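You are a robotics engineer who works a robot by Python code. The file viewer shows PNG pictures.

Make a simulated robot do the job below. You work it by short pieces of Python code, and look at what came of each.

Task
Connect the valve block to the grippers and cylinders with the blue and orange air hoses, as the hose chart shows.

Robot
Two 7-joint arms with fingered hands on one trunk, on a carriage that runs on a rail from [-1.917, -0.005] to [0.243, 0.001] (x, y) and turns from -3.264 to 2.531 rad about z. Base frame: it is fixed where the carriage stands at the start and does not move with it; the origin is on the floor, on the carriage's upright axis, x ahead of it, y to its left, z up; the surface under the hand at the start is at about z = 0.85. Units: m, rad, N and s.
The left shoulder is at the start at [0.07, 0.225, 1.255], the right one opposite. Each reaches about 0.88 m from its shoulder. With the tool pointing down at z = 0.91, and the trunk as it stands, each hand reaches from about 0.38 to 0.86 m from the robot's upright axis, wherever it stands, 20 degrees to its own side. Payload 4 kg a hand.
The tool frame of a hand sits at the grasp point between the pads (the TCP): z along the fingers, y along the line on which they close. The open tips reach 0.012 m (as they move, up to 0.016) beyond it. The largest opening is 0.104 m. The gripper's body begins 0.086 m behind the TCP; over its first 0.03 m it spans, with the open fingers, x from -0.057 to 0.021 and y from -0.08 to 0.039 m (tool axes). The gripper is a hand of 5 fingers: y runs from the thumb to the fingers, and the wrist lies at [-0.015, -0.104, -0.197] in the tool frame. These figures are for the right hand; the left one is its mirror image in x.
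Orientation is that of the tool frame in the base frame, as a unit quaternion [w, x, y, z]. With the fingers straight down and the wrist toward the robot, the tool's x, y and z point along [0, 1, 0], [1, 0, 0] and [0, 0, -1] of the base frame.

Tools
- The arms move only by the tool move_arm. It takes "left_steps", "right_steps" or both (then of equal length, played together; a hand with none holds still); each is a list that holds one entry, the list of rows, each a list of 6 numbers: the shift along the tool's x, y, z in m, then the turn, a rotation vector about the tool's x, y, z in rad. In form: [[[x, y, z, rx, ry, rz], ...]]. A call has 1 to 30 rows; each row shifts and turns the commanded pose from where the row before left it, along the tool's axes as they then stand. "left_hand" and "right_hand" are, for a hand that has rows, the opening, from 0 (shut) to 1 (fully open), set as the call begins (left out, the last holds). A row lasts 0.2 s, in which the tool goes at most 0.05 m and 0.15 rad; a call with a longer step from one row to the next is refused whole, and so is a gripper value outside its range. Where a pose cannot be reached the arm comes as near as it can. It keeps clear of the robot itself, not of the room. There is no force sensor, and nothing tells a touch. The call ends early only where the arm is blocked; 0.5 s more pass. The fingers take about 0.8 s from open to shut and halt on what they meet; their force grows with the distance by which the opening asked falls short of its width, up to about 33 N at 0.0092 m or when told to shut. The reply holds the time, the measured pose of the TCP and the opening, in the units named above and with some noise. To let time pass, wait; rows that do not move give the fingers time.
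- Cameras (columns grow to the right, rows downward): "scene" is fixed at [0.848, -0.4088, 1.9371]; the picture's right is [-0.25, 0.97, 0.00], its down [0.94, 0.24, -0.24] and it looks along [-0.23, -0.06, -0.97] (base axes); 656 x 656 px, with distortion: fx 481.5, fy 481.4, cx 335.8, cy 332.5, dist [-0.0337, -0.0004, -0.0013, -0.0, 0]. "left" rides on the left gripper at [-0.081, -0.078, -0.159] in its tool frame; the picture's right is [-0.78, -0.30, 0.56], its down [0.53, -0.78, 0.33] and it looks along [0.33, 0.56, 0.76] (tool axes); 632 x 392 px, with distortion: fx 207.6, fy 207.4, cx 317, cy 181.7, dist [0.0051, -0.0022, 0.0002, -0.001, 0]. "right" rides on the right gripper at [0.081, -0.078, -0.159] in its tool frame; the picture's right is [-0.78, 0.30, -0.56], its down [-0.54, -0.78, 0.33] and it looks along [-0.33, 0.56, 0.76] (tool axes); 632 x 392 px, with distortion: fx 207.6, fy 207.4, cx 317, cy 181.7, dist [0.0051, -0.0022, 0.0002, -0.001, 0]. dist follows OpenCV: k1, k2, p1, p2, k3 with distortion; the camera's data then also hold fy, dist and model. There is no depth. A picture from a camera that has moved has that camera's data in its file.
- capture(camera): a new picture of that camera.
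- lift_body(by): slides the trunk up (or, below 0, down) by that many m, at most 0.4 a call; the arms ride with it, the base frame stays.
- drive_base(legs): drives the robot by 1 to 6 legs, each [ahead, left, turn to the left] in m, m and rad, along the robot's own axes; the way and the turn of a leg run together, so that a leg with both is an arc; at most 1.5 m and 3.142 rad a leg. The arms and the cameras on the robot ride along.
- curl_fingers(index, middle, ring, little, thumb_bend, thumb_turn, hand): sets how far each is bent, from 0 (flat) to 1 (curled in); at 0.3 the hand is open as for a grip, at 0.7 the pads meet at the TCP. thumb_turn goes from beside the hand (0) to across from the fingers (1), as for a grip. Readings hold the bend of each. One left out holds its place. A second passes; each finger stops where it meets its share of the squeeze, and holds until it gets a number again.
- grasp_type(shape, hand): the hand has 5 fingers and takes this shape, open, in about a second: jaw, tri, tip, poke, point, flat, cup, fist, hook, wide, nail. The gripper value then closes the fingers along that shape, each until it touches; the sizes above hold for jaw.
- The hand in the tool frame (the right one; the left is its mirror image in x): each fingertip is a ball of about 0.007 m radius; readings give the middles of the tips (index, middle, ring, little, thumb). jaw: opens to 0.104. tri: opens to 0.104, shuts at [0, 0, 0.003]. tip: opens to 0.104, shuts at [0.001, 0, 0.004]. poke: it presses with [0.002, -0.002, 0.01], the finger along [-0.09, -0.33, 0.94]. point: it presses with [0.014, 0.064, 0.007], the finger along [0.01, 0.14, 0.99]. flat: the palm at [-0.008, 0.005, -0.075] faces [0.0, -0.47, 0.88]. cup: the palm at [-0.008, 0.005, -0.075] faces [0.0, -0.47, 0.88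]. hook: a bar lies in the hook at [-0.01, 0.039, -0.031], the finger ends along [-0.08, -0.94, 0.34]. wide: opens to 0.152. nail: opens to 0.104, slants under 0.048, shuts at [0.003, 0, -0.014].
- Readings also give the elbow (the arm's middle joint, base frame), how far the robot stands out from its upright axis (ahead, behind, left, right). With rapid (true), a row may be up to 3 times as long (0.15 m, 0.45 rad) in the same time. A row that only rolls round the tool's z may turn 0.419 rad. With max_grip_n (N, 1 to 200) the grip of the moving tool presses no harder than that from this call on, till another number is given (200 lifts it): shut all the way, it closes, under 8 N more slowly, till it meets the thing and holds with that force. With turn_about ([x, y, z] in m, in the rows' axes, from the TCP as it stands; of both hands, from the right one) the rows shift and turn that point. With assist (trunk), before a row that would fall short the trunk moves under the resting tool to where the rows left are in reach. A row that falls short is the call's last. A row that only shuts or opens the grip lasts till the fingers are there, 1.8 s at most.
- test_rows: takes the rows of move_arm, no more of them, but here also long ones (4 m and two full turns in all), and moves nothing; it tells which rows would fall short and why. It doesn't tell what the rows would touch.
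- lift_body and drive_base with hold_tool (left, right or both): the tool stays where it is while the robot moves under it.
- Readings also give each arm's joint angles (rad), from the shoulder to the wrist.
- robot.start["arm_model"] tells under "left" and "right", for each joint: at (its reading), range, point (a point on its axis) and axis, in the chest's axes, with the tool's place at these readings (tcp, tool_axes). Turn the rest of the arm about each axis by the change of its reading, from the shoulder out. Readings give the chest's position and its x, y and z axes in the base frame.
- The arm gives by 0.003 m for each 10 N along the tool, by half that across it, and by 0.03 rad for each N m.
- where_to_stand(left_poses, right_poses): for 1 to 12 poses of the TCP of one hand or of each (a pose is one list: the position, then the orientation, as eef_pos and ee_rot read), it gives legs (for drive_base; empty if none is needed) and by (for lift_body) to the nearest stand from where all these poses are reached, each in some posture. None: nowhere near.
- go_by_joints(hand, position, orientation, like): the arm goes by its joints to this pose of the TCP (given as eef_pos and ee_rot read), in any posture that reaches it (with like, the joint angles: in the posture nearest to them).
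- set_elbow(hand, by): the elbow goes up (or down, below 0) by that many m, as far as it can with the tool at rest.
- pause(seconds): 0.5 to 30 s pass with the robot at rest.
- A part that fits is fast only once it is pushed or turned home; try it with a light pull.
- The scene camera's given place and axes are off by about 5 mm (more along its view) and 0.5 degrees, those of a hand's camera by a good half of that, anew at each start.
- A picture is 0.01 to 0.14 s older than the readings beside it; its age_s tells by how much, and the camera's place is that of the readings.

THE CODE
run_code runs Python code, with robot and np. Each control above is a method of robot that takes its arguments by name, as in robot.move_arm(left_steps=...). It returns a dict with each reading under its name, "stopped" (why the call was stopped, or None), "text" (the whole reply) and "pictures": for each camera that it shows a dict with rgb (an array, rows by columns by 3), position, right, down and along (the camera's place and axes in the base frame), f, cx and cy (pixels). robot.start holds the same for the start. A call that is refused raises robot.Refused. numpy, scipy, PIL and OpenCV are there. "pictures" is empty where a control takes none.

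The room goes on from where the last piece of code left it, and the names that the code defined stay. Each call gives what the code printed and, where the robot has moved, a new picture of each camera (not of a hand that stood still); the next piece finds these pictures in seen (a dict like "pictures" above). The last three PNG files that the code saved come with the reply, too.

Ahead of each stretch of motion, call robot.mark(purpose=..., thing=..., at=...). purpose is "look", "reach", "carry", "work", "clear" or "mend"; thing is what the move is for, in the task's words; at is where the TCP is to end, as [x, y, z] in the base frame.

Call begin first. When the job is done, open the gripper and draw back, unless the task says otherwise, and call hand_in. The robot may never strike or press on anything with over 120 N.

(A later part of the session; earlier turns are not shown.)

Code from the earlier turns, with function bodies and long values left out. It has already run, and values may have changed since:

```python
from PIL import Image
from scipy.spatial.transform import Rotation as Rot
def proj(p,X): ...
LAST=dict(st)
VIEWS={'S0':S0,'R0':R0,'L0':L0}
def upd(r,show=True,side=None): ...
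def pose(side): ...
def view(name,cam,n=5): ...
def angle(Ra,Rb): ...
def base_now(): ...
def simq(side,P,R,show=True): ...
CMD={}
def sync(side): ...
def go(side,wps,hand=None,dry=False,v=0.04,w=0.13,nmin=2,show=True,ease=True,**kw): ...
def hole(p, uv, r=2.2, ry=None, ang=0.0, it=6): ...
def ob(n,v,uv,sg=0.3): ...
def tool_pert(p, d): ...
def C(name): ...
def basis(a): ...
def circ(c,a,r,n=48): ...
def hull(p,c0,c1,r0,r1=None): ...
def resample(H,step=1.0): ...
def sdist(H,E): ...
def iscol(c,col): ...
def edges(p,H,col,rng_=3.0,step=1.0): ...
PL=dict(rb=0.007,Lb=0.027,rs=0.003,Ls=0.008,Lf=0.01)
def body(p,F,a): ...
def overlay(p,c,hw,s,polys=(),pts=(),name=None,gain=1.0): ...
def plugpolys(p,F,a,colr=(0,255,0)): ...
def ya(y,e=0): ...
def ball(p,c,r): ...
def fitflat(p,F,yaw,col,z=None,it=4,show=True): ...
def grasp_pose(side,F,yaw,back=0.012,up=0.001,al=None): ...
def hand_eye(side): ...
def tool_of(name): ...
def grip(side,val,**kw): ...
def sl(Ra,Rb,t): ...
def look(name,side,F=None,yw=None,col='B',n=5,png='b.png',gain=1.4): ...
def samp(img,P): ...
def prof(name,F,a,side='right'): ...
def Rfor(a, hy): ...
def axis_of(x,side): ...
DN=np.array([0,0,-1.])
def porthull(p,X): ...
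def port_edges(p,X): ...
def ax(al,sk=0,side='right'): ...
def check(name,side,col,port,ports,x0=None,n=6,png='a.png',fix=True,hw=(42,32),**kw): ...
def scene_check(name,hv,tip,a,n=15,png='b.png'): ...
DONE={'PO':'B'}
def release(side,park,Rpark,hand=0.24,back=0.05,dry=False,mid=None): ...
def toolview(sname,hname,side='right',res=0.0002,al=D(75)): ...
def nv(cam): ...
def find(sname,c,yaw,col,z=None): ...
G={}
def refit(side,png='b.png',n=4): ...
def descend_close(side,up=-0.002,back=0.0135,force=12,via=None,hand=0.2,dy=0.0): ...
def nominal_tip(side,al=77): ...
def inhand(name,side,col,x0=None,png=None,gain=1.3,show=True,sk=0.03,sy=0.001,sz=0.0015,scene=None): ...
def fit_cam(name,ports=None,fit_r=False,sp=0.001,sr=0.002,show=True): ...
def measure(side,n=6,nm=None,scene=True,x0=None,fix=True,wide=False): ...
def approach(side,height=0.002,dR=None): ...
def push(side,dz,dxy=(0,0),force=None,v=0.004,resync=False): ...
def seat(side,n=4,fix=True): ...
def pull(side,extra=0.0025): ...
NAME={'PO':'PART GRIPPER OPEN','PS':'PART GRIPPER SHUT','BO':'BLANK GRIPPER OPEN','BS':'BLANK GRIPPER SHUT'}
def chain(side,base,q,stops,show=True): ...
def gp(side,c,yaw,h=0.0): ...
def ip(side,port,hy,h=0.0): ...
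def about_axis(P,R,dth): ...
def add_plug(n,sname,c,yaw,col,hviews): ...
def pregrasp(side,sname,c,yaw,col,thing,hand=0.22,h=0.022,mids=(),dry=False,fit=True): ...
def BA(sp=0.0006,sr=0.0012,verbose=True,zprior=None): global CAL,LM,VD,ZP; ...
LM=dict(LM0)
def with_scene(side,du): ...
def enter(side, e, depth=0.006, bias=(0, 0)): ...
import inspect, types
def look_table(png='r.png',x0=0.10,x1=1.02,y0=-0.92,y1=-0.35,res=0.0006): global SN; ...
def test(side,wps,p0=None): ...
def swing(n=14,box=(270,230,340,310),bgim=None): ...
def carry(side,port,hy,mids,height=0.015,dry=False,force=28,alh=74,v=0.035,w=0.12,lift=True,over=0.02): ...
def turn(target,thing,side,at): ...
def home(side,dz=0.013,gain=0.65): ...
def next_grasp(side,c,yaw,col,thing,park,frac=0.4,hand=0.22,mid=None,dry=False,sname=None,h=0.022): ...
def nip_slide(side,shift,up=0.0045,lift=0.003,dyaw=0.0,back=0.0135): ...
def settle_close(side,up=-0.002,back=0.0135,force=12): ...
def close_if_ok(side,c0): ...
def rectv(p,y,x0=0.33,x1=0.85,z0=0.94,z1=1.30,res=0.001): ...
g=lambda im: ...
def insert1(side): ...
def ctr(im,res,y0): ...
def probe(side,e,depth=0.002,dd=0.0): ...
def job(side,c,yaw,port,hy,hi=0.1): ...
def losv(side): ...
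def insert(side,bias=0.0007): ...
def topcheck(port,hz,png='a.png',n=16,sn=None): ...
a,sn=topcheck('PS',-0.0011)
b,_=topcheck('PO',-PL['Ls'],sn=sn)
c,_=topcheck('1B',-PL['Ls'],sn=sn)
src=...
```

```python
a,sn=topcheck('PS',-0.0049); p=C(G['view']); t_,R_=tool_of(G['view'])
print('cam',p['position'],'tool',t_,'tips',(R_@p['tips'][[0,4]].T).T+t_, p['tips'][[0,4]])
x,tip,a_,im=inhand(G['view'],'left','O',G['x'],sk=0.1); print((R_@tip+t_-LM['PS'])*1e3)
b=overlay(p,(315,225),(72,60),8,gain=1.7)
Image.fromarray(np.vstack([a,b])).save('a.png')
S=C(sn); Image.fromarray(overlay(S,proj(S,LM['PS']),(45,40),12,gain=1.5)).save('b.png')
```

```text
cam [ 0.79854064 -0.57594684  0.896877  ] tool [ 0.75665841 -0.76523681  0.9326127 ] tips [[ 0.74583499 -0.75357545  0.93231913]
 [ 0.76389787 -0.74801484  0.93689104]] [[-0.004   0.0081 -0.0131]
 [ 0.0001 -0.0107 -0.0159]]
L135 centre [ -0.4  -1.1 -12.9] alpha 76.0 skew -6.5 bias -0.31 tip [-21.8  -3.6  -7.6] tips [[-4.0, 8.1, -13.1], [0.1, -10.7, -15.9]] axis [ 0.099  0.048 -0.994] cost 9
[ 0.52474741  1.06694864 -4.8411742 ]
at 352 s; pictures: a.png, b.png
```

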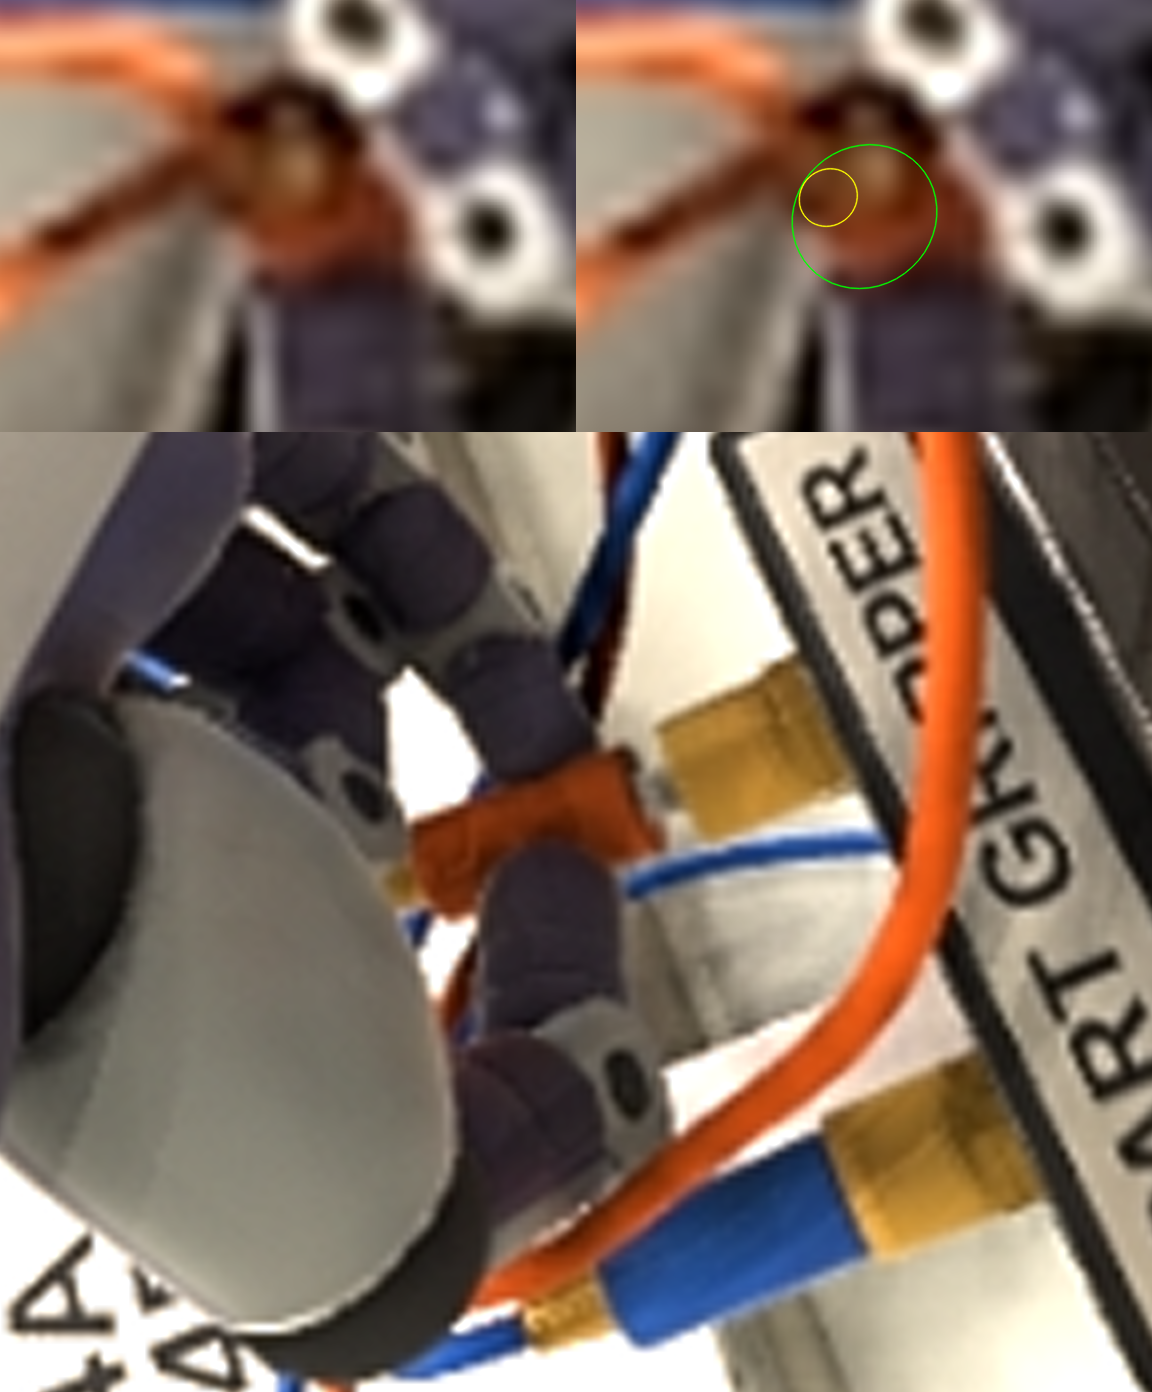

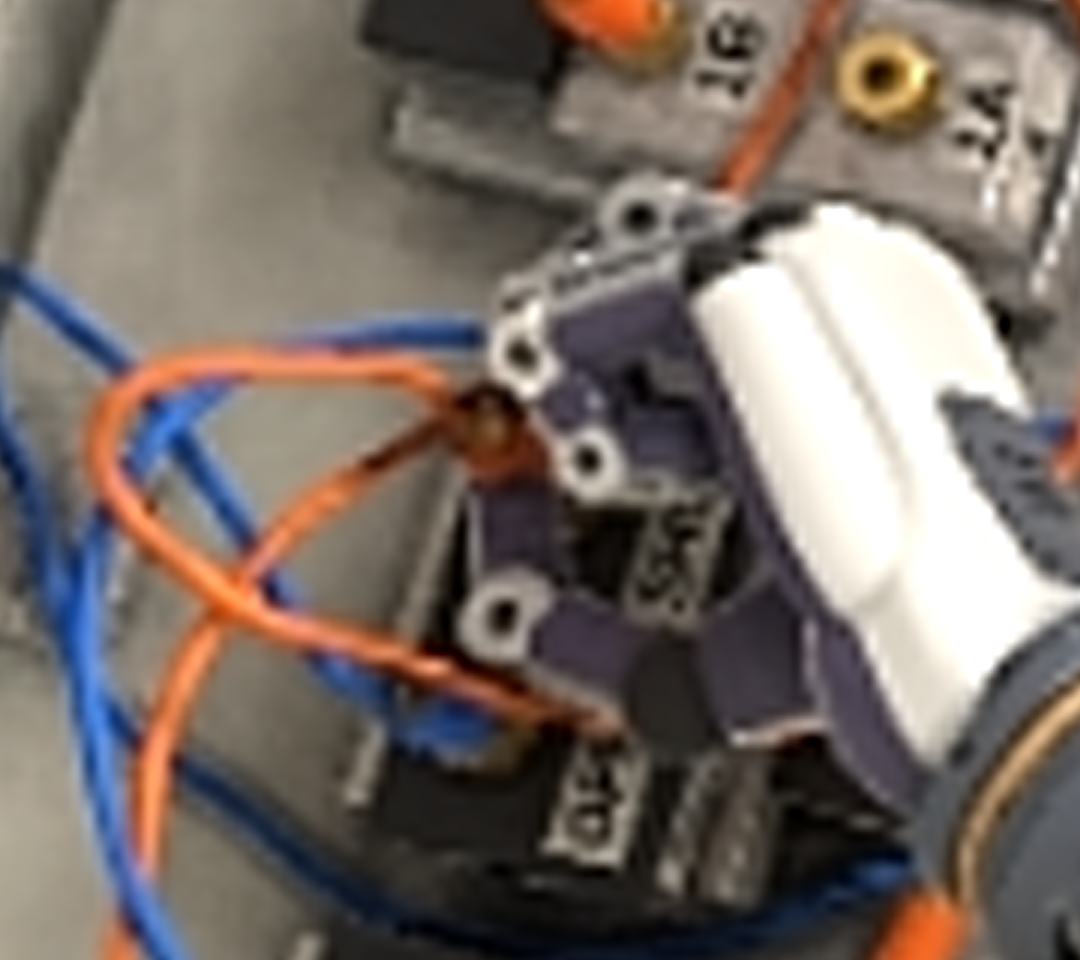

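```python
push('left',0.0,dxy=(0.0035,-0.0012),v=0.002)
xa,ia=seat('left'); Image.fromarray(ia).save('a.png')
```

```text
left t 353.1 pos [ 0.7594 -0.7665  0.9317] err mm [-2.6  0.9 11. ] rot err [-0.0102 -0.0006  0.002 ] gap 0.0038 elbow [0.6539, -0.2898, 1.0008] q [0.74, 0.66, 0.16, 0.71, 1.63, -1.0, -2.77]
L136 gap at port mm 4.2, side 0.1, lean -2.9 deg tool vs cmd [-4.5  1.3 11.6] gap 0.0038
at 353 s; pictures: scene, a.png
```

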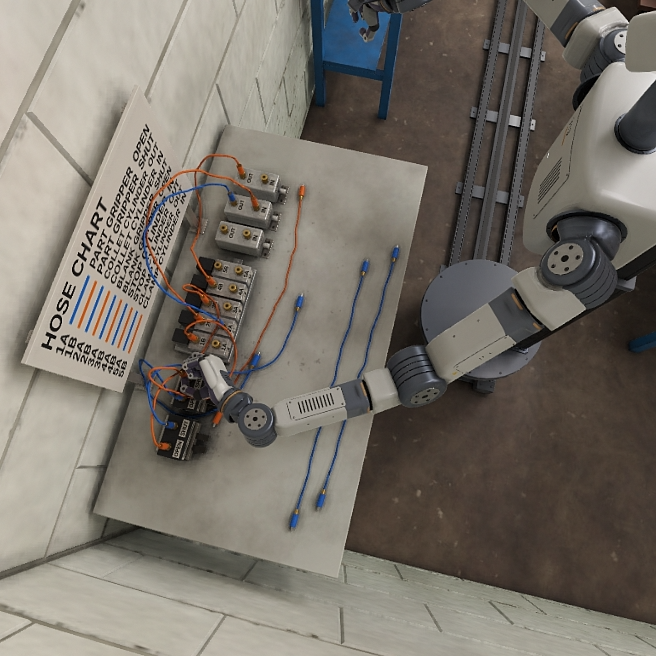

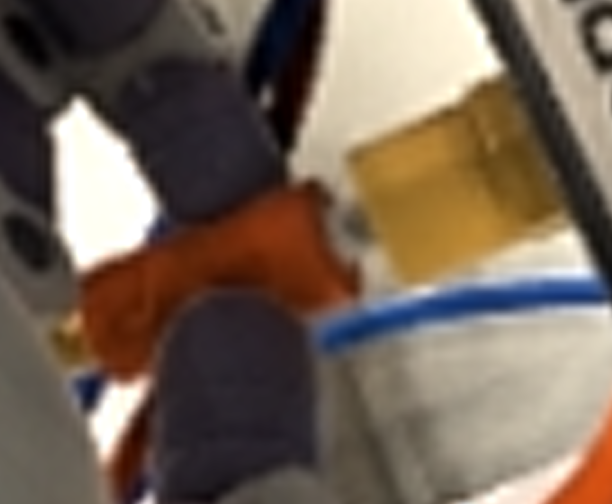

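```python
push('left',0.0025,dxy=(-0.0008,0.0),v=0.003)
xa,ia=seat('left'); Image.fromarray(ia).save('a.png')
```

```text
left t 353.7 pos [ 0.7599 -0.7654  0.9295] err mm [-1.3  2.  11.3] rot err [-0.0102 -0.0006  0.002 ] gap 0.0035 elbow [0.6539, -0.2898, 1.0008] q [0.74, 0.66, 0.17, 0.71, 1.63, -1.0, -2.78]
L137 gap at port mm 3.9, side 0.1, lean -3.4 deg tool vs cmd [-3.6  1.4 13.3] gap 0.0035
at 354 s; pictures: scene, a.png
```

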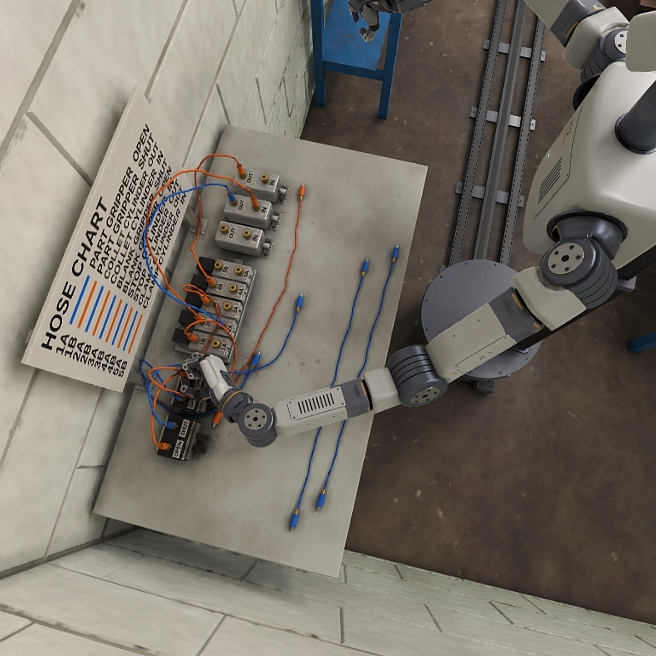

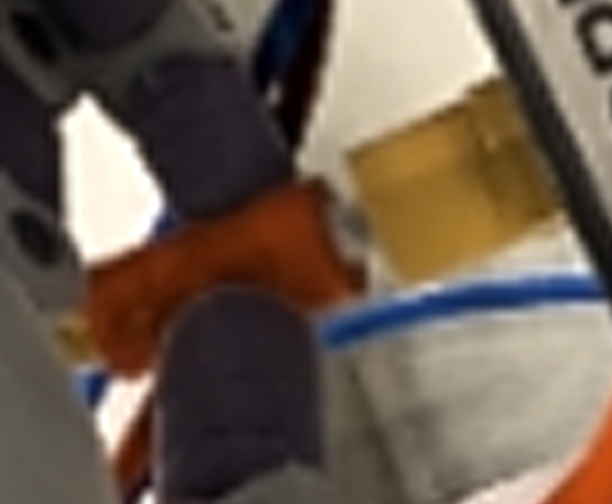

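```python
for grp in (['L110','L111','L112','L113'],['L118','L119','L120','L121'],['L125','L126','L127','L128'],['L132','L133','L134','L135','L136','L137'],['R104','R105','R106','R107'],['R118','R119','R120','R121']):
    for k in grp:
        V=VIEWS[k]; t_,R_=tool_of(k); side='left' if k[0]=='L' else 'right'
        print(k,'tips x',(V['tips'][[0,4],0]*1e3).round(1),'tool',(t_*1e3).round(1),'read',(V['tcp']*1e3).round(1),'rot vs first',(Rot.from_matrix(R_@tool_of(grp[0])[1].T).as_rotvec()*1e3).round(1),'q',V['q'].round(3))
    print()
print(LAST['chest position'],CMD['left'][0])
print(LAST['text'][-900:] if 'text' in LAST else '')
```

```text
L110 tips x [-5.3 -2.7] tool [ 578.8 -774.7  945.7] read [ 579.8 -775.4  945.3] rot vs first [0. 0. 0.] q [ 0.93   0.707 -0.614  0.742  2.241 -1.072 -2.901]
L111 tips x [-4.6 -3.6] tool [ 579.8 -774.2  939.1] read [ 581.  -775.   937.8] rot vs first [-5.1  0.7  2. ] q [ 0.927  0.695 -0.606  0.717  2.241 -1.079 -2.923]
L112 tips x [-3.7 -1.7] tool [ 579.7 -774.4  931.4] read [ 581.4 -775.3  930.9] rot vs first [-4.7 -2.7 -5.5] q [ 0.934  0.675 -0.6    0.672  2.238 -1.101 -2.955]
L113 tips x [-3.2 -3.3] tool [ 579.8 -774.1  932.6] read [ 581.9 -775.7  932.4] rot vs first [-0.2 -4.9 -6.2] q [ 0.929  0.686 -0.599  0.698  2.229 -1.094 -2.932]

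L118 tips x [-3.3 -4.7] tool [ 327.2 -791.5  941. ] read [ 328.2 -791.8  941.9] rot vs first [0. 0. 0.] q [ 1.122  0.639 -1.356  1.302  0.524 -0.091 -0.668]
L119 tips x [-3.3 -2.9] tool [ 327.5 -791.4  935.5] read [ 329.6 -791.9  937. ] rot vs first [-2.4  1.5  0.2] q [ 1.108  0.632 -1.347  1.288  0.515 -0.08  -0.672]
L120 tips x [-3.3 -2.1] tool [ 327.7 -791.2  927.9] read [ 328.3 -792.6  928.2] rot vs first [-9.5  1.9 -0.5] q [ 1.089  0.62  -1.339  1.264  0.501 -0.059 -0.675]
L121 tips x [-3.9 -2.9] tool [ 327.8 -791.4  928.9] read [ 328.9 -792.9  928.9] rot vs first [-1.1 -1.7  0.5] q [ 1.1    0.628 -1.347  1.281  0.508 -0.077 -0.67 ]

L125 tips x [-3.4 -3.3] tool [ 327.8 -738.5  941.3] read [ 328.1 -738.3  941.2] rot vs first [0. 0. 0.] q [ 0.901  0.7   -1.103  1.56   0.375 -0.283 -0.67 ]
L126 tips x [-3.5 -4.6] tool [ 328.  -737.6  936.1] read [ 330.1 -738.7  936.2] rot vs first [-3.3  0.4 -0.2] q [ 0.885  0.693 -1.096  1.552  0.36  -0.272 -0.67 ]
L127 tips x [-3.7 -1.9] tool [ 327.3 -736.   928.1] read [ 329.4 -737.6  926.8] rot vs first [-7.4  0.8 -2.2] q [ 0.86   0.684 -1.082  1.541  0.337 -0.258 -0.672]
L128 tips x [-4.1 -3.3] tool [ 327.8 -736.3  929. ] read [ 328.8 -737.   928. ] rot vs first [ 2.1 -2.4 -2.2] q [ 0.871  0.693 -1.093  1.553  0.351 -0.271 -0.668]

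L132 tips x [-3.8 -3.4] tool [ 757.3 -764.3  941.6] read [ 758.8 -764.4  941.1] rot vs first [0. 0. 0.] q [ 0.709  0.674  0.154  0.798  1.613 -0.986 -2.697]
L133 tips x [-3.8 -1.7] tool [ 757.5 -765.3  938.6] read [ 760.2 -766.3  937.6] rot vs first [-2.5 -0.2  0. ] q [ 0.716  0.668  0.155  0.78   1.616 -0.988 -2.716]
L134 tips x [-3.6 -1.7] tool [ 757.2 -765.2  936.8] read [ 759.5 -765.9  936.3] rot vs first [-1.8  0.   0.8] q [ 0.719  0.667  0.155  0.77   1.618 -0.988 -2.723]
L135 tips x [-4.   0.1] tool [ 756.7 -765.2  932.6] read [ 757.9 -765.8  931.5] rot vs first [-10.7   1.1   0.8] q [ 0.726  0.658  0.164  0.738  1.627 -0.99  -2.761]
L136 tips x [-4.   0.1] tool [ 757.6 -766.1  932.3] read [ 759.4 -766.5  931.7] rot vs first [-9.1  2.4 -2.1] q [ 0.742  0.66   0.162  0.714  1.628 -0.998 -2.773]
L137 tips x [-4.   0.6] tool [ 757.6 -766.   931.5] read [ 759.9 -765.4  929.5] rot vs first [-10.6   3.5  -0.2] q [ 0.742  0.656  0.166  0.709  1.63  -0.997 -2.779]

R104 tips x [3.7 4.3] tool [ 909.3 -769.1  941.9] read [ 911.9 -767.5  942.4] rot vs first [0. 0. 0.] q [ 0.703  1.141 -0.719  0.881 -0.134 -0.559  0.15 ]
R105 tips x [3.5 2.9] tool [ 907.6 -765.8  938.1] read [ 909.4 -766.6  938.6] rot vs first [-2.1 -0.5 -1.7] q [ 0.689  1.136 -0.714  0.89  -0.154 -0.565  0.173]
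R106 tips x [3.  0.2] tool [ 907.5 -763.3  929.8] read [ 908.9 -763.8  930.7] rot vs first [-3.5 -6.  -1. ] q [ 0.675  1.121 -0.703  0.874 -0.194 -0.56   0.208]
R107 tips x [4.5 2.5] tool [ 907.5 -763.4  931.5] read [ 909.6 -763.2  931.6] rot vs first [-1.6  0.9 -0.5] q [ 0.672  1.136 -0.707  0.902 -0.166 -0.574  0.187]

R118 tips x [5.  3.8] tool [ 627.9 -777.4  944.3] read [ 630.2 -778.7  945.4] rot vs first [0. 0. 0.] q [ 1.285  1.703 -1.855  1.703 -0.068 -1.119  0.696]
R119 tips x [3.9 4.5] tool [ 626.1 -776.4  940.7] read [ 627.  -776.   939.9] rot vs first [-2.2 -1.2  0.3] q [ 1.276  1.7   -1.862  1.702 -0.077 -1.121  0.714]
R120 tips x [3.1 2. ] tool [ 625.7 -775.9  932.6] read [ 627.6 -777.   933.1] rot vs first [-6.4 -8.9 -2.6] q [ 1.26   1.682 -1.878  1.688 -0.094 -1.129  0.754]
R121 tips x [3.9 4.5] tool [ 625.7 -776.1  933.8] read [ 627.1 -777.4  934.4] rot vs first [ 2.  -0.4 -0.5] q [ 1.264  1.693 -1.866  1.7   -0.08  -1.124  0.731]

[0.2371, 0.0036, 1.1844] [ 0.76123654 -0.76739341  0.9181827 ]
0.0006, -0.0109, -0.0153]]
left_joint angles: [0.742, 0.656, 0.166, 0.709, 1.63, -0.997, -2.779]
left_elbow: [0.6539, -0.2898, 1.0008]
right_eef_pos: [-0.0594, -0.5717, 1.081]
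right_ee_rot: [0.068, 0.9, -0.43, 0.034]
right_finger_gap: 0.0221
right_shape: nail
right_bend: [0.72, 0.93, 0.95, 0.96, 0.5, 1.0]
right_fingertips: [[0.0025, 0.0183, -0.0141], [-0.0084, -0.0044, -0.0467], [-0.0247, -0.007, -0.0554], [-0.0368, -0.0085, -0.0621], [0.0038, -0.0193, -0.0148]]
right_joint angles: [1.538, 0.813, -1.285, 1.888, 0.852, -1.899, 1.716]
right_elbow: [-0.2356, -0.2906, 1.179]
left joints allow a turn about the tool's z of: [4.363, -3.84]
trunk travel left (down, up): [-0.679, 0.261]
robot x, y, heading: [0.24, 0.0014, -1.629]
stands out: [0.738, 0.228, 0.67, 2.38]
chest position: [0.2371, 0.0036, 1.1844]
chest axes: [[-0.0596, -0.9982, 0.0028], [0.9982, -0.0596, 0.003], [-0.0028, 0.003, 1.0]]
at 354 s; pictures: none, as the robot has not moved
```

```python
import inspect
x,im=seat('left')
p=C(G['view'])
big=overlay(p,proj(p,LM['PS']+[0,0,0.008]),(110,90),4,[],gain=1.4)
Image.fromarray(im).save('a.png'); Image.fromarray(big).save('b.png')
print(CMD['left'][0],LAST['left_eef_pos'],LAST['left_joint angles'])
print({k:LAST[k] for k in LAST if 'left' in k})
```

```text
L138 gap at port mm 3.9, side 0.1, lean -3.4 deg tool vs cmd [-3.6  1.4 13.3] gap 0.0035
[ 0.76123654 -0.76739341  0.9181827 ] [0.7599, -0.7654, 0.9295] [0.742, 0.656, 0.166, 0.709, 1.63, -0.997, -2.779]
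{'left_eef_pos': [0.7599, -0.7654, 0.9295], 'left_ee_rot': [0.381, 0.621, -0.498, 0.47], 'left_finger_gap': 0.0035, 'left_shape': 'nail', 'left_bend': [0.75, 1.0, 1.0, 1.0, 0.5, 1.0], 'left_fingertips': [[-0.004, 0.0081, -0.0131], [0.0082, -0.0017, -0.0594], [0.0252, -0.0047, -0.0661], [0.0378, -0.0055, -0.0712], [0.0006, -0.0109, -0.0153]], 'left_joint angles': [0.742, 0.656, 0.166, 0.709, 1.63, -0.997, -2.779], 'left_elbow': [0.6539, -0.2898, 1.0008], 'trunk travel left (down, up)': [-0.679, 0.261], "left joints allow a turn about the tool's z of": [4.363, -3.84]}
at 354 s; pictures: a.png, b.png
```

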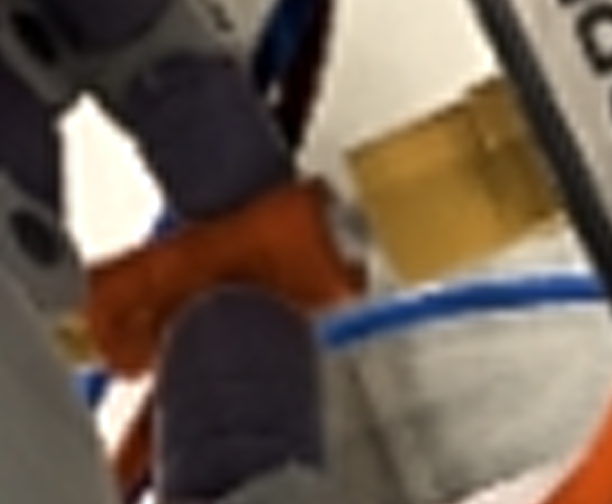

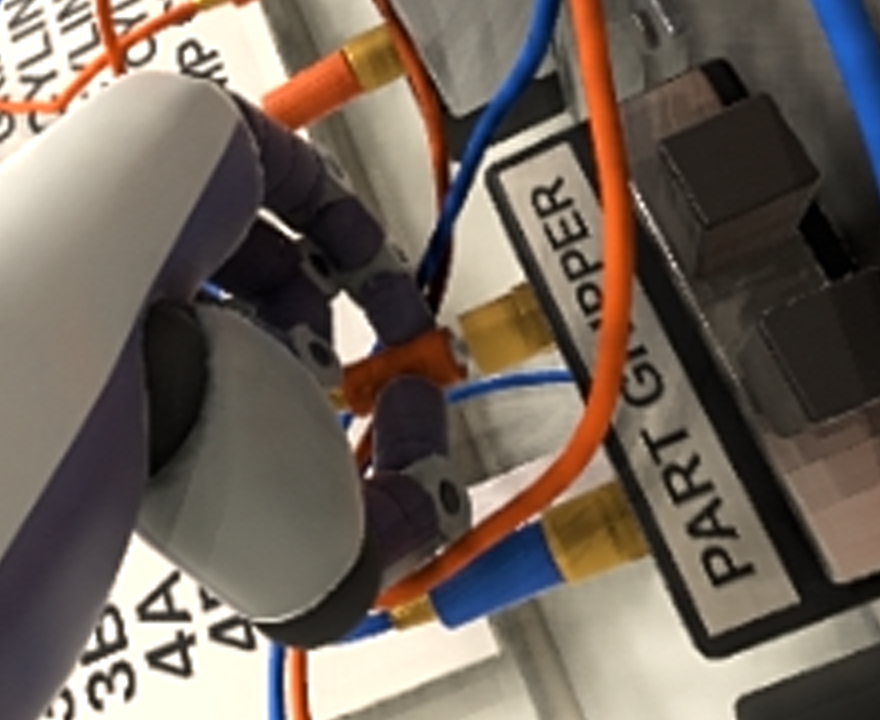

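```python
P_,R_=CMD['left']
robot.mark(purpose='work',thing='ease the pressure on the orange plug in PART GRIPPER SHUT so it straightens',at=(P_+[-0.001,0.0005,0.010]).round(3).tolist())
push('left',-0.010,(-0.001,0.0005),v=0.005)
x,im=seat('left')
e=measure('left',x0=G['x'],scene=True,wide=False)
Image.fromarray(im).save('b.png')
t_,R_=tool_of(G['view']); print('axis',R_@G['a'])
```

```text
left t 354.7 pos [ 0.7578 -0.7662  0.9307] err mm [-2.4  0.7  2.5] rot err [-0.0011 -0.0007  0.0028] gap 0.0032 elbow [0.6597, -0.2852, 0.9999] q [0.73, 0.66, 0.16, 0.74, 1.62, -0.99, -2.74]
L139 gap at port mm 3.8, side 0.2, lean -2.7 deg tool vs cmd [-2.8  1.   4.1] gap 0.0032
L140 cam fix [ 0.2  4.7 -2.8 -1.3  0.3  2.7] bias 0.18 {'5B': (9, 0.14), '4A': (35, 0.22), '3A': (26, 0.24), '2A': (11, 0.55), '1B': (16, 0.15), '1A': (41, 0.21), 'PS': (41, 0.24), 'PO': (25, 0.19), 'BS': (30, 0.5)}
L140 centre [ -1.   -1.2 -13.3] alpha 73.7 skew -2.8 bias -0.28 tip [-22.3  -2.3  -7.1] tips [[-4.0, 8.1, -13.1], [-0.8, -10.9, -15.7]] axis [ 0.041  0.005 -0.999] cost 9
tool vs cmd [-2.8  1.   4.1] | tip - port [ 0.1 -0.  -5.7] lateral 0.1 depth 0.0 gap 0.0032
axis [ 0.04142922  0.00513902 -0.99912823]
at 355 s; pictures: scene, a.png, b.png
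```

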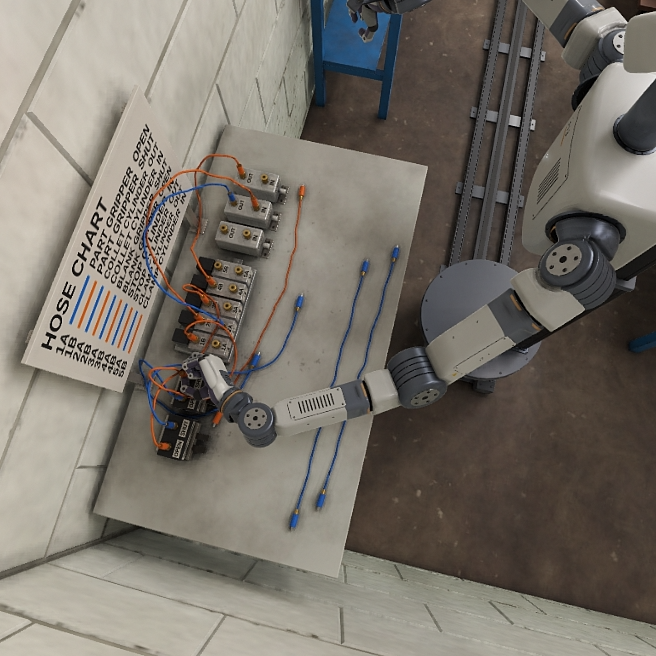

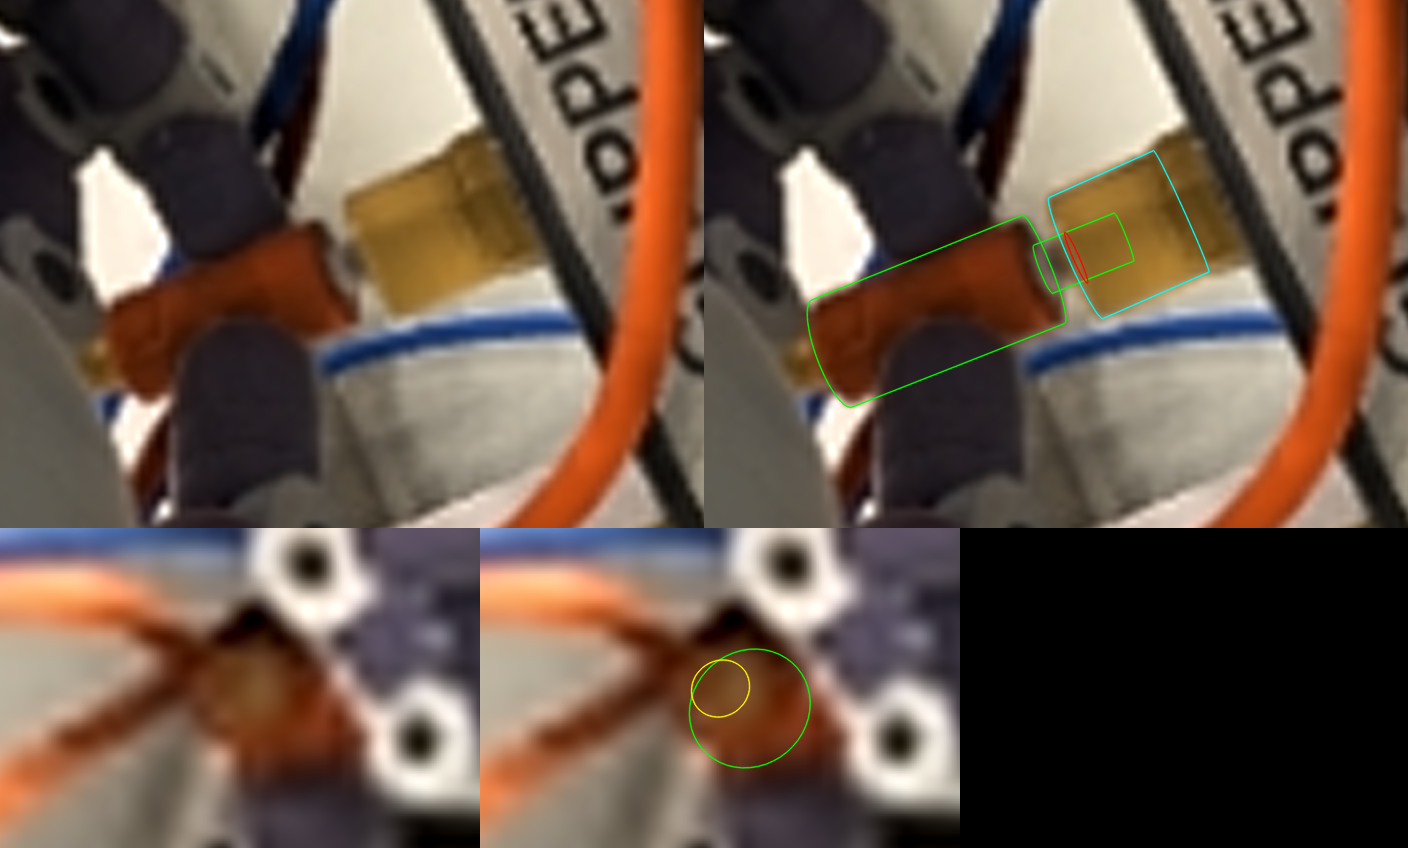

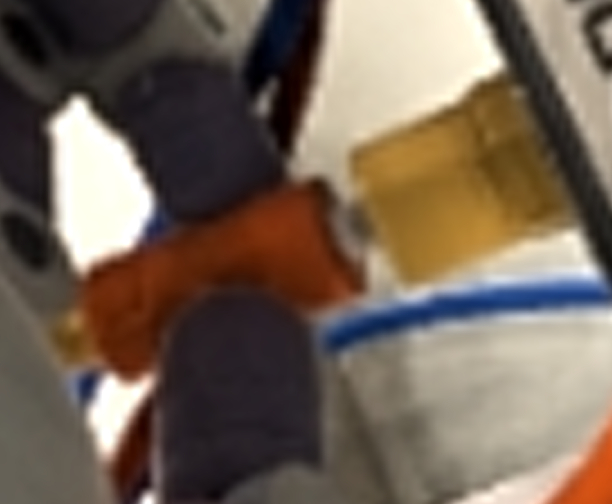

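```python
for k in range(128,141):
    try:
        p=C('L%d'%k); t_,R_=tool_of('L%d'%k); print(k,t_.round(4),(p['tips'][[0,4]]*1e3).round(1).tolist(),Rot.from_matrix(R_@CMD['left'][1].T).as_rotvec().round(4))
    except Exception as ex: print(k,ex)
```

```text
128 [ 0.3278 -0.7363  0.929 ] [[-4.1, 7.7, -13.6], [-3.3, -11.2, -15.3]] [ 0.0066  0.0009 -0.179 ]
129 [ 0.4059 -0.5403  0.8653] [[-2.0, 18.9, -14.1], [-3.4, -19.2, -14.7]] [1.3863 0.9289 0.5793]
130 [ 0.4039 -0.5404  0.8431] [[-4.7, 9.1, -13.4], [-3.0, -12.7, -16.2]] [1.3635 0.9731 0.6186]
131 [ 0.7578 -0.7667  0.958 ] [[-3.8, 8.3, -13.7], [-3.4, -11.8, -14.9]] [ 0.0005 -0.0007  0.    ]
132 [ 0.7573 -0.7643  0.9416] [[-3.8, 8.3, -13.7], [-3.4, -11.8, -14.9]] [0. 0. 0.]
133 [ 0.7575 -0.7653  0.9386] [[-3.8, 8.3, -13.7], [-1.7, -12.1, -15.1]] [-0.0025 -0.0002  0.    ]
134 [ 0.7572 -0.7652  0.9368] [[-3.6, 7.8, -13.0], [-1.7, -12.1, -15.1]] [-0.0018  0.      0.0008]
135 [ 0.7567 -0.7652  0.9326] [[-4.0, 8.1, -13.1], [0.1, -10.7, -15.9]] [-0.0107  0.0011  0.0008]
136 [ 0.7576 -0.7661  0.9323] [[-4.0, 8.1, -13.1], [0.1, -10.7, -15.9]] [-0.0091  0.0024 -0.0021]
137 [ 0.7576 -0.766   0.9315] [[-4.0, 8.1, -13.1], [0.6, -10.9, -15.3]] [-0.0106  0.0035 -0.0002]
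138 [ 0.7576 -0.766   0.9314] [[-4.0, 8.1, -13.1], [0.6, -10.9, -15.3]] [-0.0107  0.0034 -0.0002]
139 [ 0.7575 -0.7659  0.9323] [[-4.0, 8.1, -13.1], [-0.8, -10.9, -15.7]] [-0.0014  0.0031 -0.0004]
140 [ 0.7575 -0.7659  0.9323] [[-4.0, 8.1, -13.1], [-0.8, -10.9, -15.7]] [-0.0013  0.003  -0.0003]
at 355 s; pictures: none, as the robot has not moved
```

```python
t_,R_=tool_of(G['view']); P_,Rc=CMD['left']
robot.mark(purpose='work',thing='square the pinch on the orange plug in PART GRIPPER SHUT',at=(t_+[0.001,0,-0.002]).round(3).tolist())
go('left',[(P_+[-0.0005,0.0003,0.0025],Rc)],v=0.002,ease=False,nmin=2,hand=0.0,max_grip_n=9)
print(LAST['left_fingertips'][0],LAST['left_fingertips'][4])
x,im=seat('left')
Image.fromarray(im).save('a.png')
```

```text
left t 355.6 pos [ 0.759  -0.7651  0.9319] err mm [-0.7  1.5  1.2] rot err [-0.0009 -0.003   0.0045] gap 0.0044 elbow [0.6583, -0.2885, 0.999] q [0.72, 0.66, 0.16, 0.75, 1.62, -0.99, -2.74]
[-0.0021, 0.0089, -0.0132] [-0.0014, -0.012, -0.0155]
L141 gap at port mm 4.1, side 0.2, lean -1.8 deg tool vs cmd [-2.7  1.   2.3] gap 0.0044
at 356 s; pictures: scene, a.png
```

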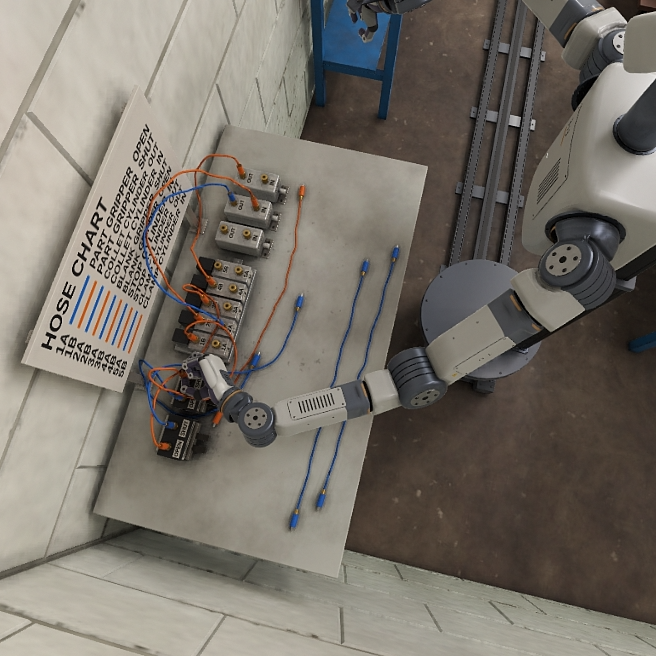

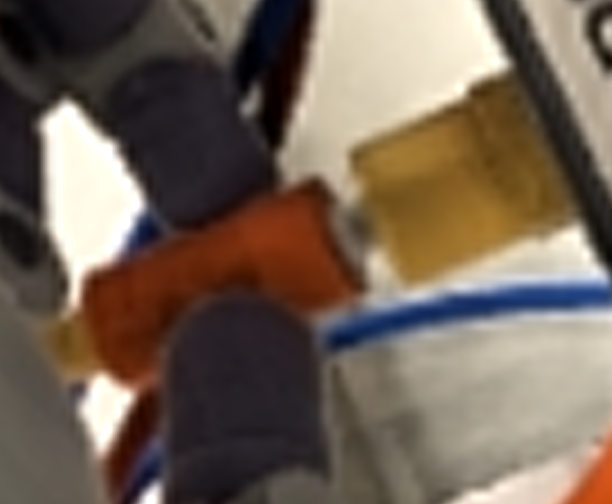

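```python
P_,Rc=CMD['left']
wp=[P_,P_+[0.0005,0,-0.003],P_+[0.0015,0,-0.007],P_+[0.0028,0,-0.0105],P_+[0.004,0,-0.013]]
robot.mark(purpose='work',thing='push the orange plug home in PART GRIPPER SHUT',at=wp[-1].round(3).tolist())
rows=[]; pp=P_
for w in wp: rows.append([float(v) for v in Rc.T@(w-pp)]+[0.,0.,0.]); pp=w
r=upd(robot.move_arm(left_steps=[rows],left_hand=0.0,max_grip_n=33),show=False); CMD['left']=(pp,Rc)
print(r.get('stopped'),LAST['left_eef_pos'],pp,LAST['left_fingertips'][0],LAST['left_fingertips'][4])
x,im=seat('left')
Image.fromarray(im).save('a.png')
```

```text
None [0.7602, -0.7658, 0.928] [ 0.76373654 -0.76659341  0.9176827 ] [-0.0021, 0.0089, -0.0132] [-0.0015, -0.0111, -0.0161]
L142 gap at port mm 0.6, side -0.3, lean -1.4 deg tool vs cmd [-5.   1.4 10.7] gap 0.0037
at 357 s; pictures: scene, left, a.png
```

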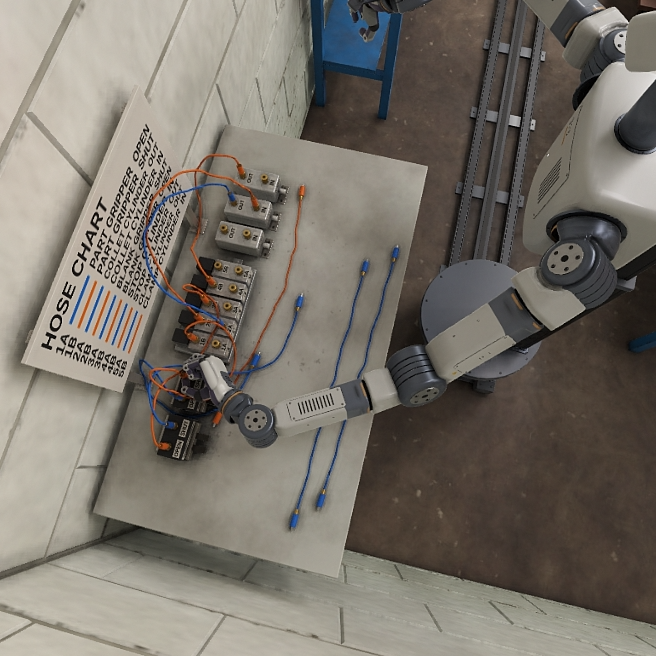

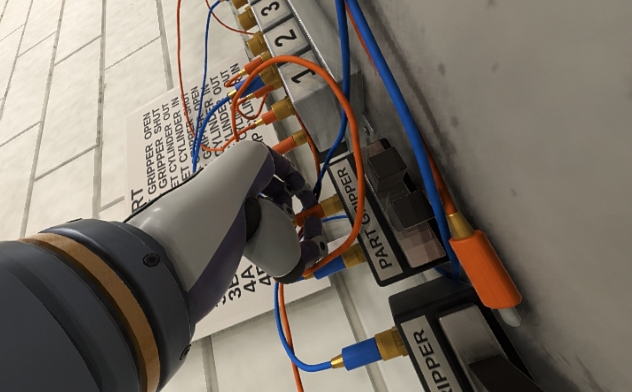

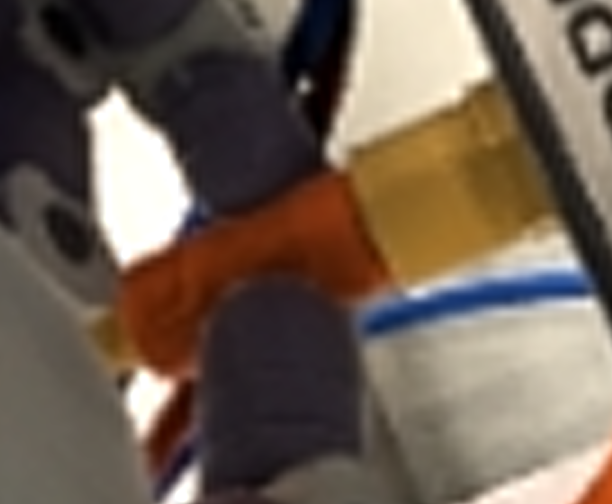

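```python
ok,im=pull('left',extra=0.002); print(ok,LAST['left_eef_pos'],CMD['left'][0],LAST['left_fingertips'][0],LAST['left_fingertips'][4]); Image.fromarray(im).save('a.png')
print(DONE)
```

```text
L143 gap at port mm 0.6, side -0.3, lean -0.9 deg tool vs cmd [-2.7  0.7 -0.9] gap 0.0034
True [0.7601, -0.7659, 0.9292] [ 0.7612185  -0.76589431  0.93042933] [-0.0021, 0.0089, -0.0132] [-0.0014, -0.0111, -0.0148]
{'PO': 'B', '4B': 'O', 'c3o': 'O', '3B': 'O', 'BO': 'O', 'BS': 'B', 'c2o': 'B', 'c2i': 'O', '2B': 'O', '2A': 'B', '1B': 'O', 'PS': 'O'}
at 358 s; pictures: scene, a.png
```

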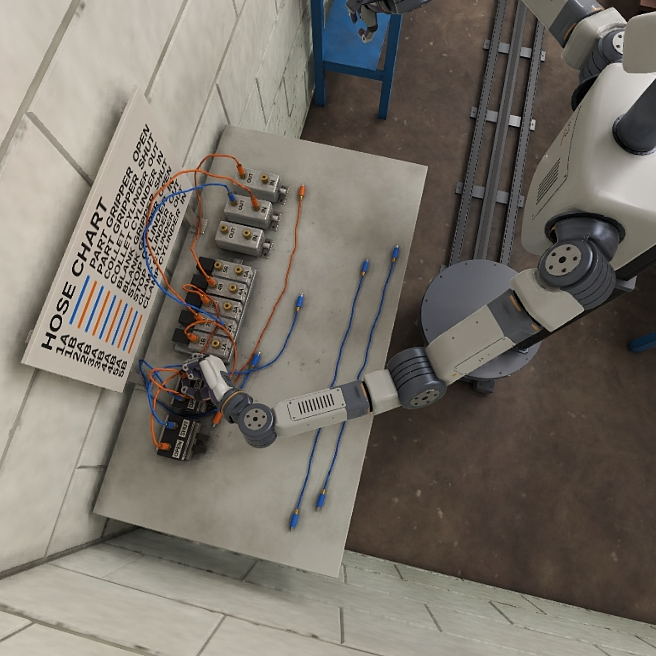

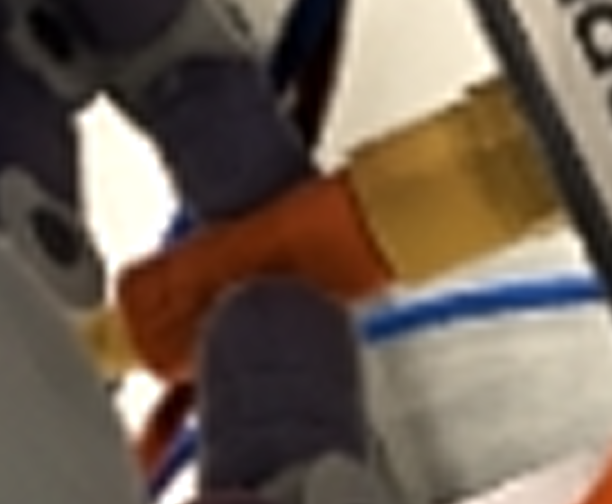

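```python
push('left',-0.0022,(-0.001,0.0003),v=0.004); x,im=seat('left'); Image.fromarray(im).save('a.png')
look_table()
```

```text
left t 358.4 pos [ 0.76   -0.7657  0.9296] err mm [-0.2 -0.1 -3. ] rot err [ 0.0021 -0.0013  0.0018] gap 0.0032 elbow [0.6587, -0.2834, 0.9955] q [0.72, 0.66, 0.17, 0.76, 1.61, -1.0, -2.74]
L144 gap at port mm 1.0, side -0.2, lean -0.4 deg tool vs cmd [-1.9  0.6 -2.5] gap 0.0032
at 358 s; pictures: scene, a.png, r.png
```

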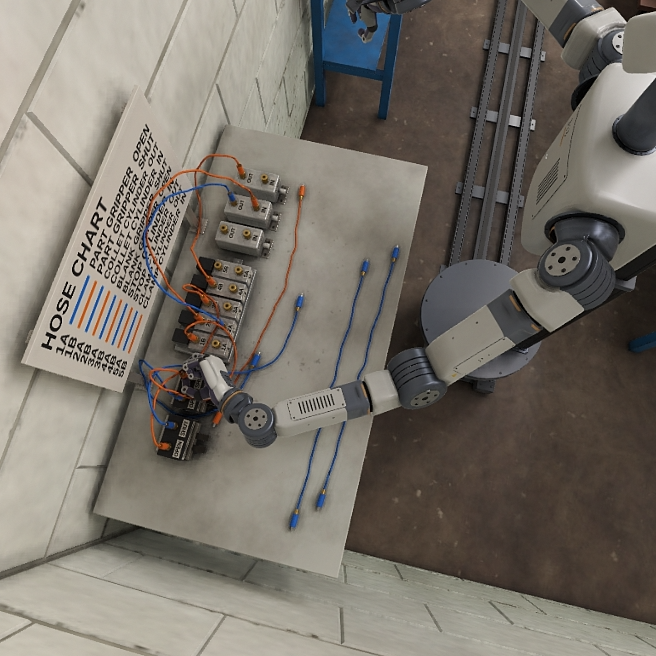

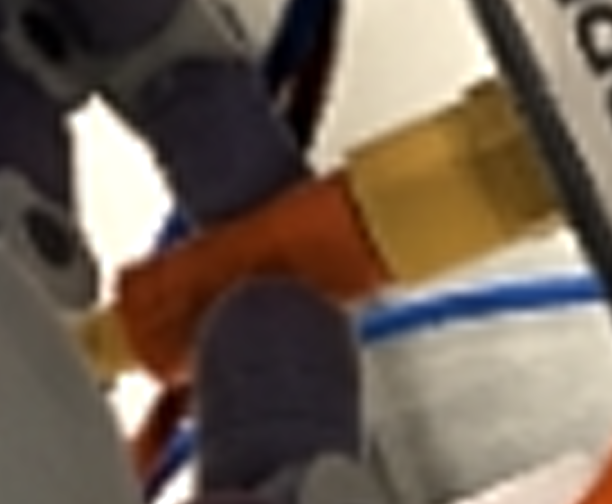

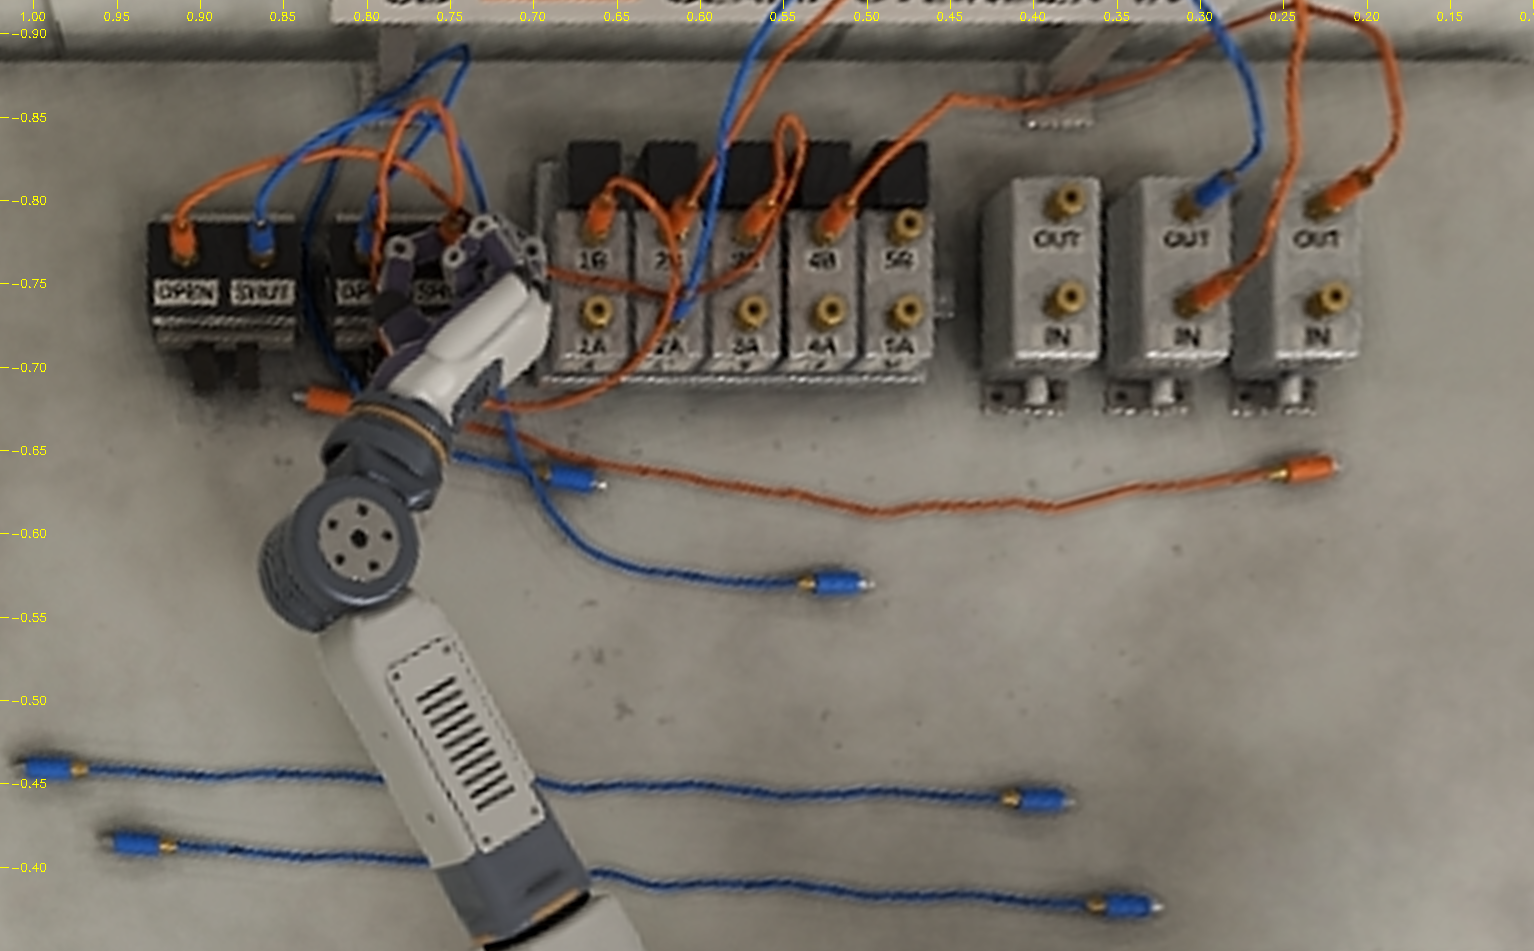

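```python
print(NAME)
next_grasp('left',(0.517,-0.571),180,'B','blue plug for 3A',(0.68,-0.60,1.01),frac=0.35,dry=True)
```

```text
{'PO': 'PART GRIPPER OPEN', 'PS': 'PART GRIPPER SHUT', 'BO': 'BLANK GRIPPER OPEN', 'BS': 'BLANK GRIPPER SHUT', 'c1o': 'CLAMP CYLINDER OUT', 'c1i': 'CLAMP CYLINDER IN', 'c2o': 'COLLET CYLINDER OUT', 'c2i': 'COLLET CYLINDER IN', 'c3o': 'STOP CYLINDER OUT', 'c3i': 'STOP CYLINDER IN'}
scene: centre [ 0.5166 -0.5702  0.8582] yaw 180.3 31
sim q [ 0.21  0.74 -0.13  1.82  0.86 -1.16  0.45] margin 0.36 err 0.0000 min elbow z 0.941
19 rows: every row is in reach
at 358 s; pictures: scene
```

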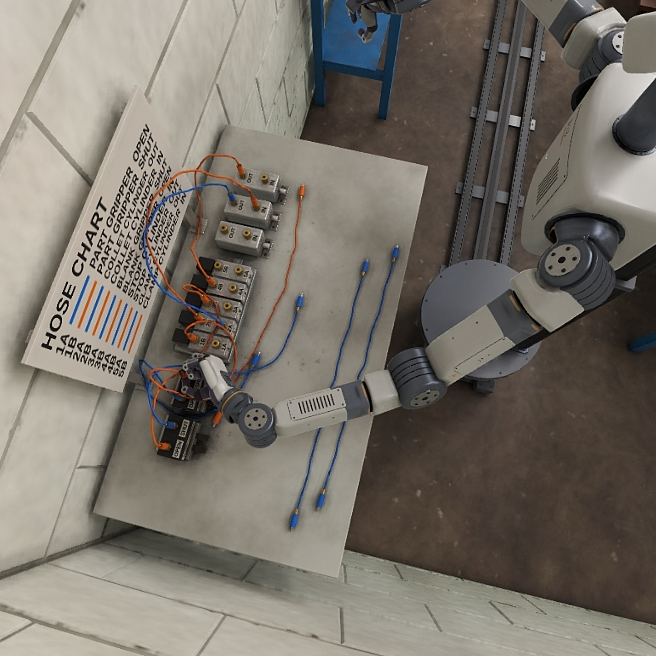

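```python
next_grasp('left',(0.517,-0.571),180,'B','blue plug for 3A',(0.68,-0.60,1.01),frac=0.35)
look_table()
```

```text
scene: centre [ 0.5166 -0.5702  0.8582] yaw 180.3 31
left t 361.7 [0.6806, -0.6005, 1.0078] elbow [0.7264, -0.1357, 0.9767] q [ 0.08  0.88  0.35  1.87  1.16 -0.97 -1.  ]
left t 364.8 pos [ 0.5173 -0.5713  0.8667] err mm [ 2.3 -0.1 -0.4] rot err [-0.002   0.0006 -0.005 ] gap 0.0244 elbow [0.6228, -0.1793, 0.9015] q [0.23, 0.51, 0.1, 1.85, 0.75, -1.4, 0.28]
tool [ 0.5164 -0.5705  0.865 ] vs cmd mm [ 1.4  0.7 -2.1] rot [-0.0052 -0.0016 -0.0052] tips [[0.5188, -0.5896, 0.8789], [0.5201, -0.5499, 0.8794]]
F [ 0.5061 -0.5688  0.8582] yaw 182.3 centre in tool [ 4.6 -2.3  5.6]
at 365 s; pictures: scene, left, b.png, r.png
```

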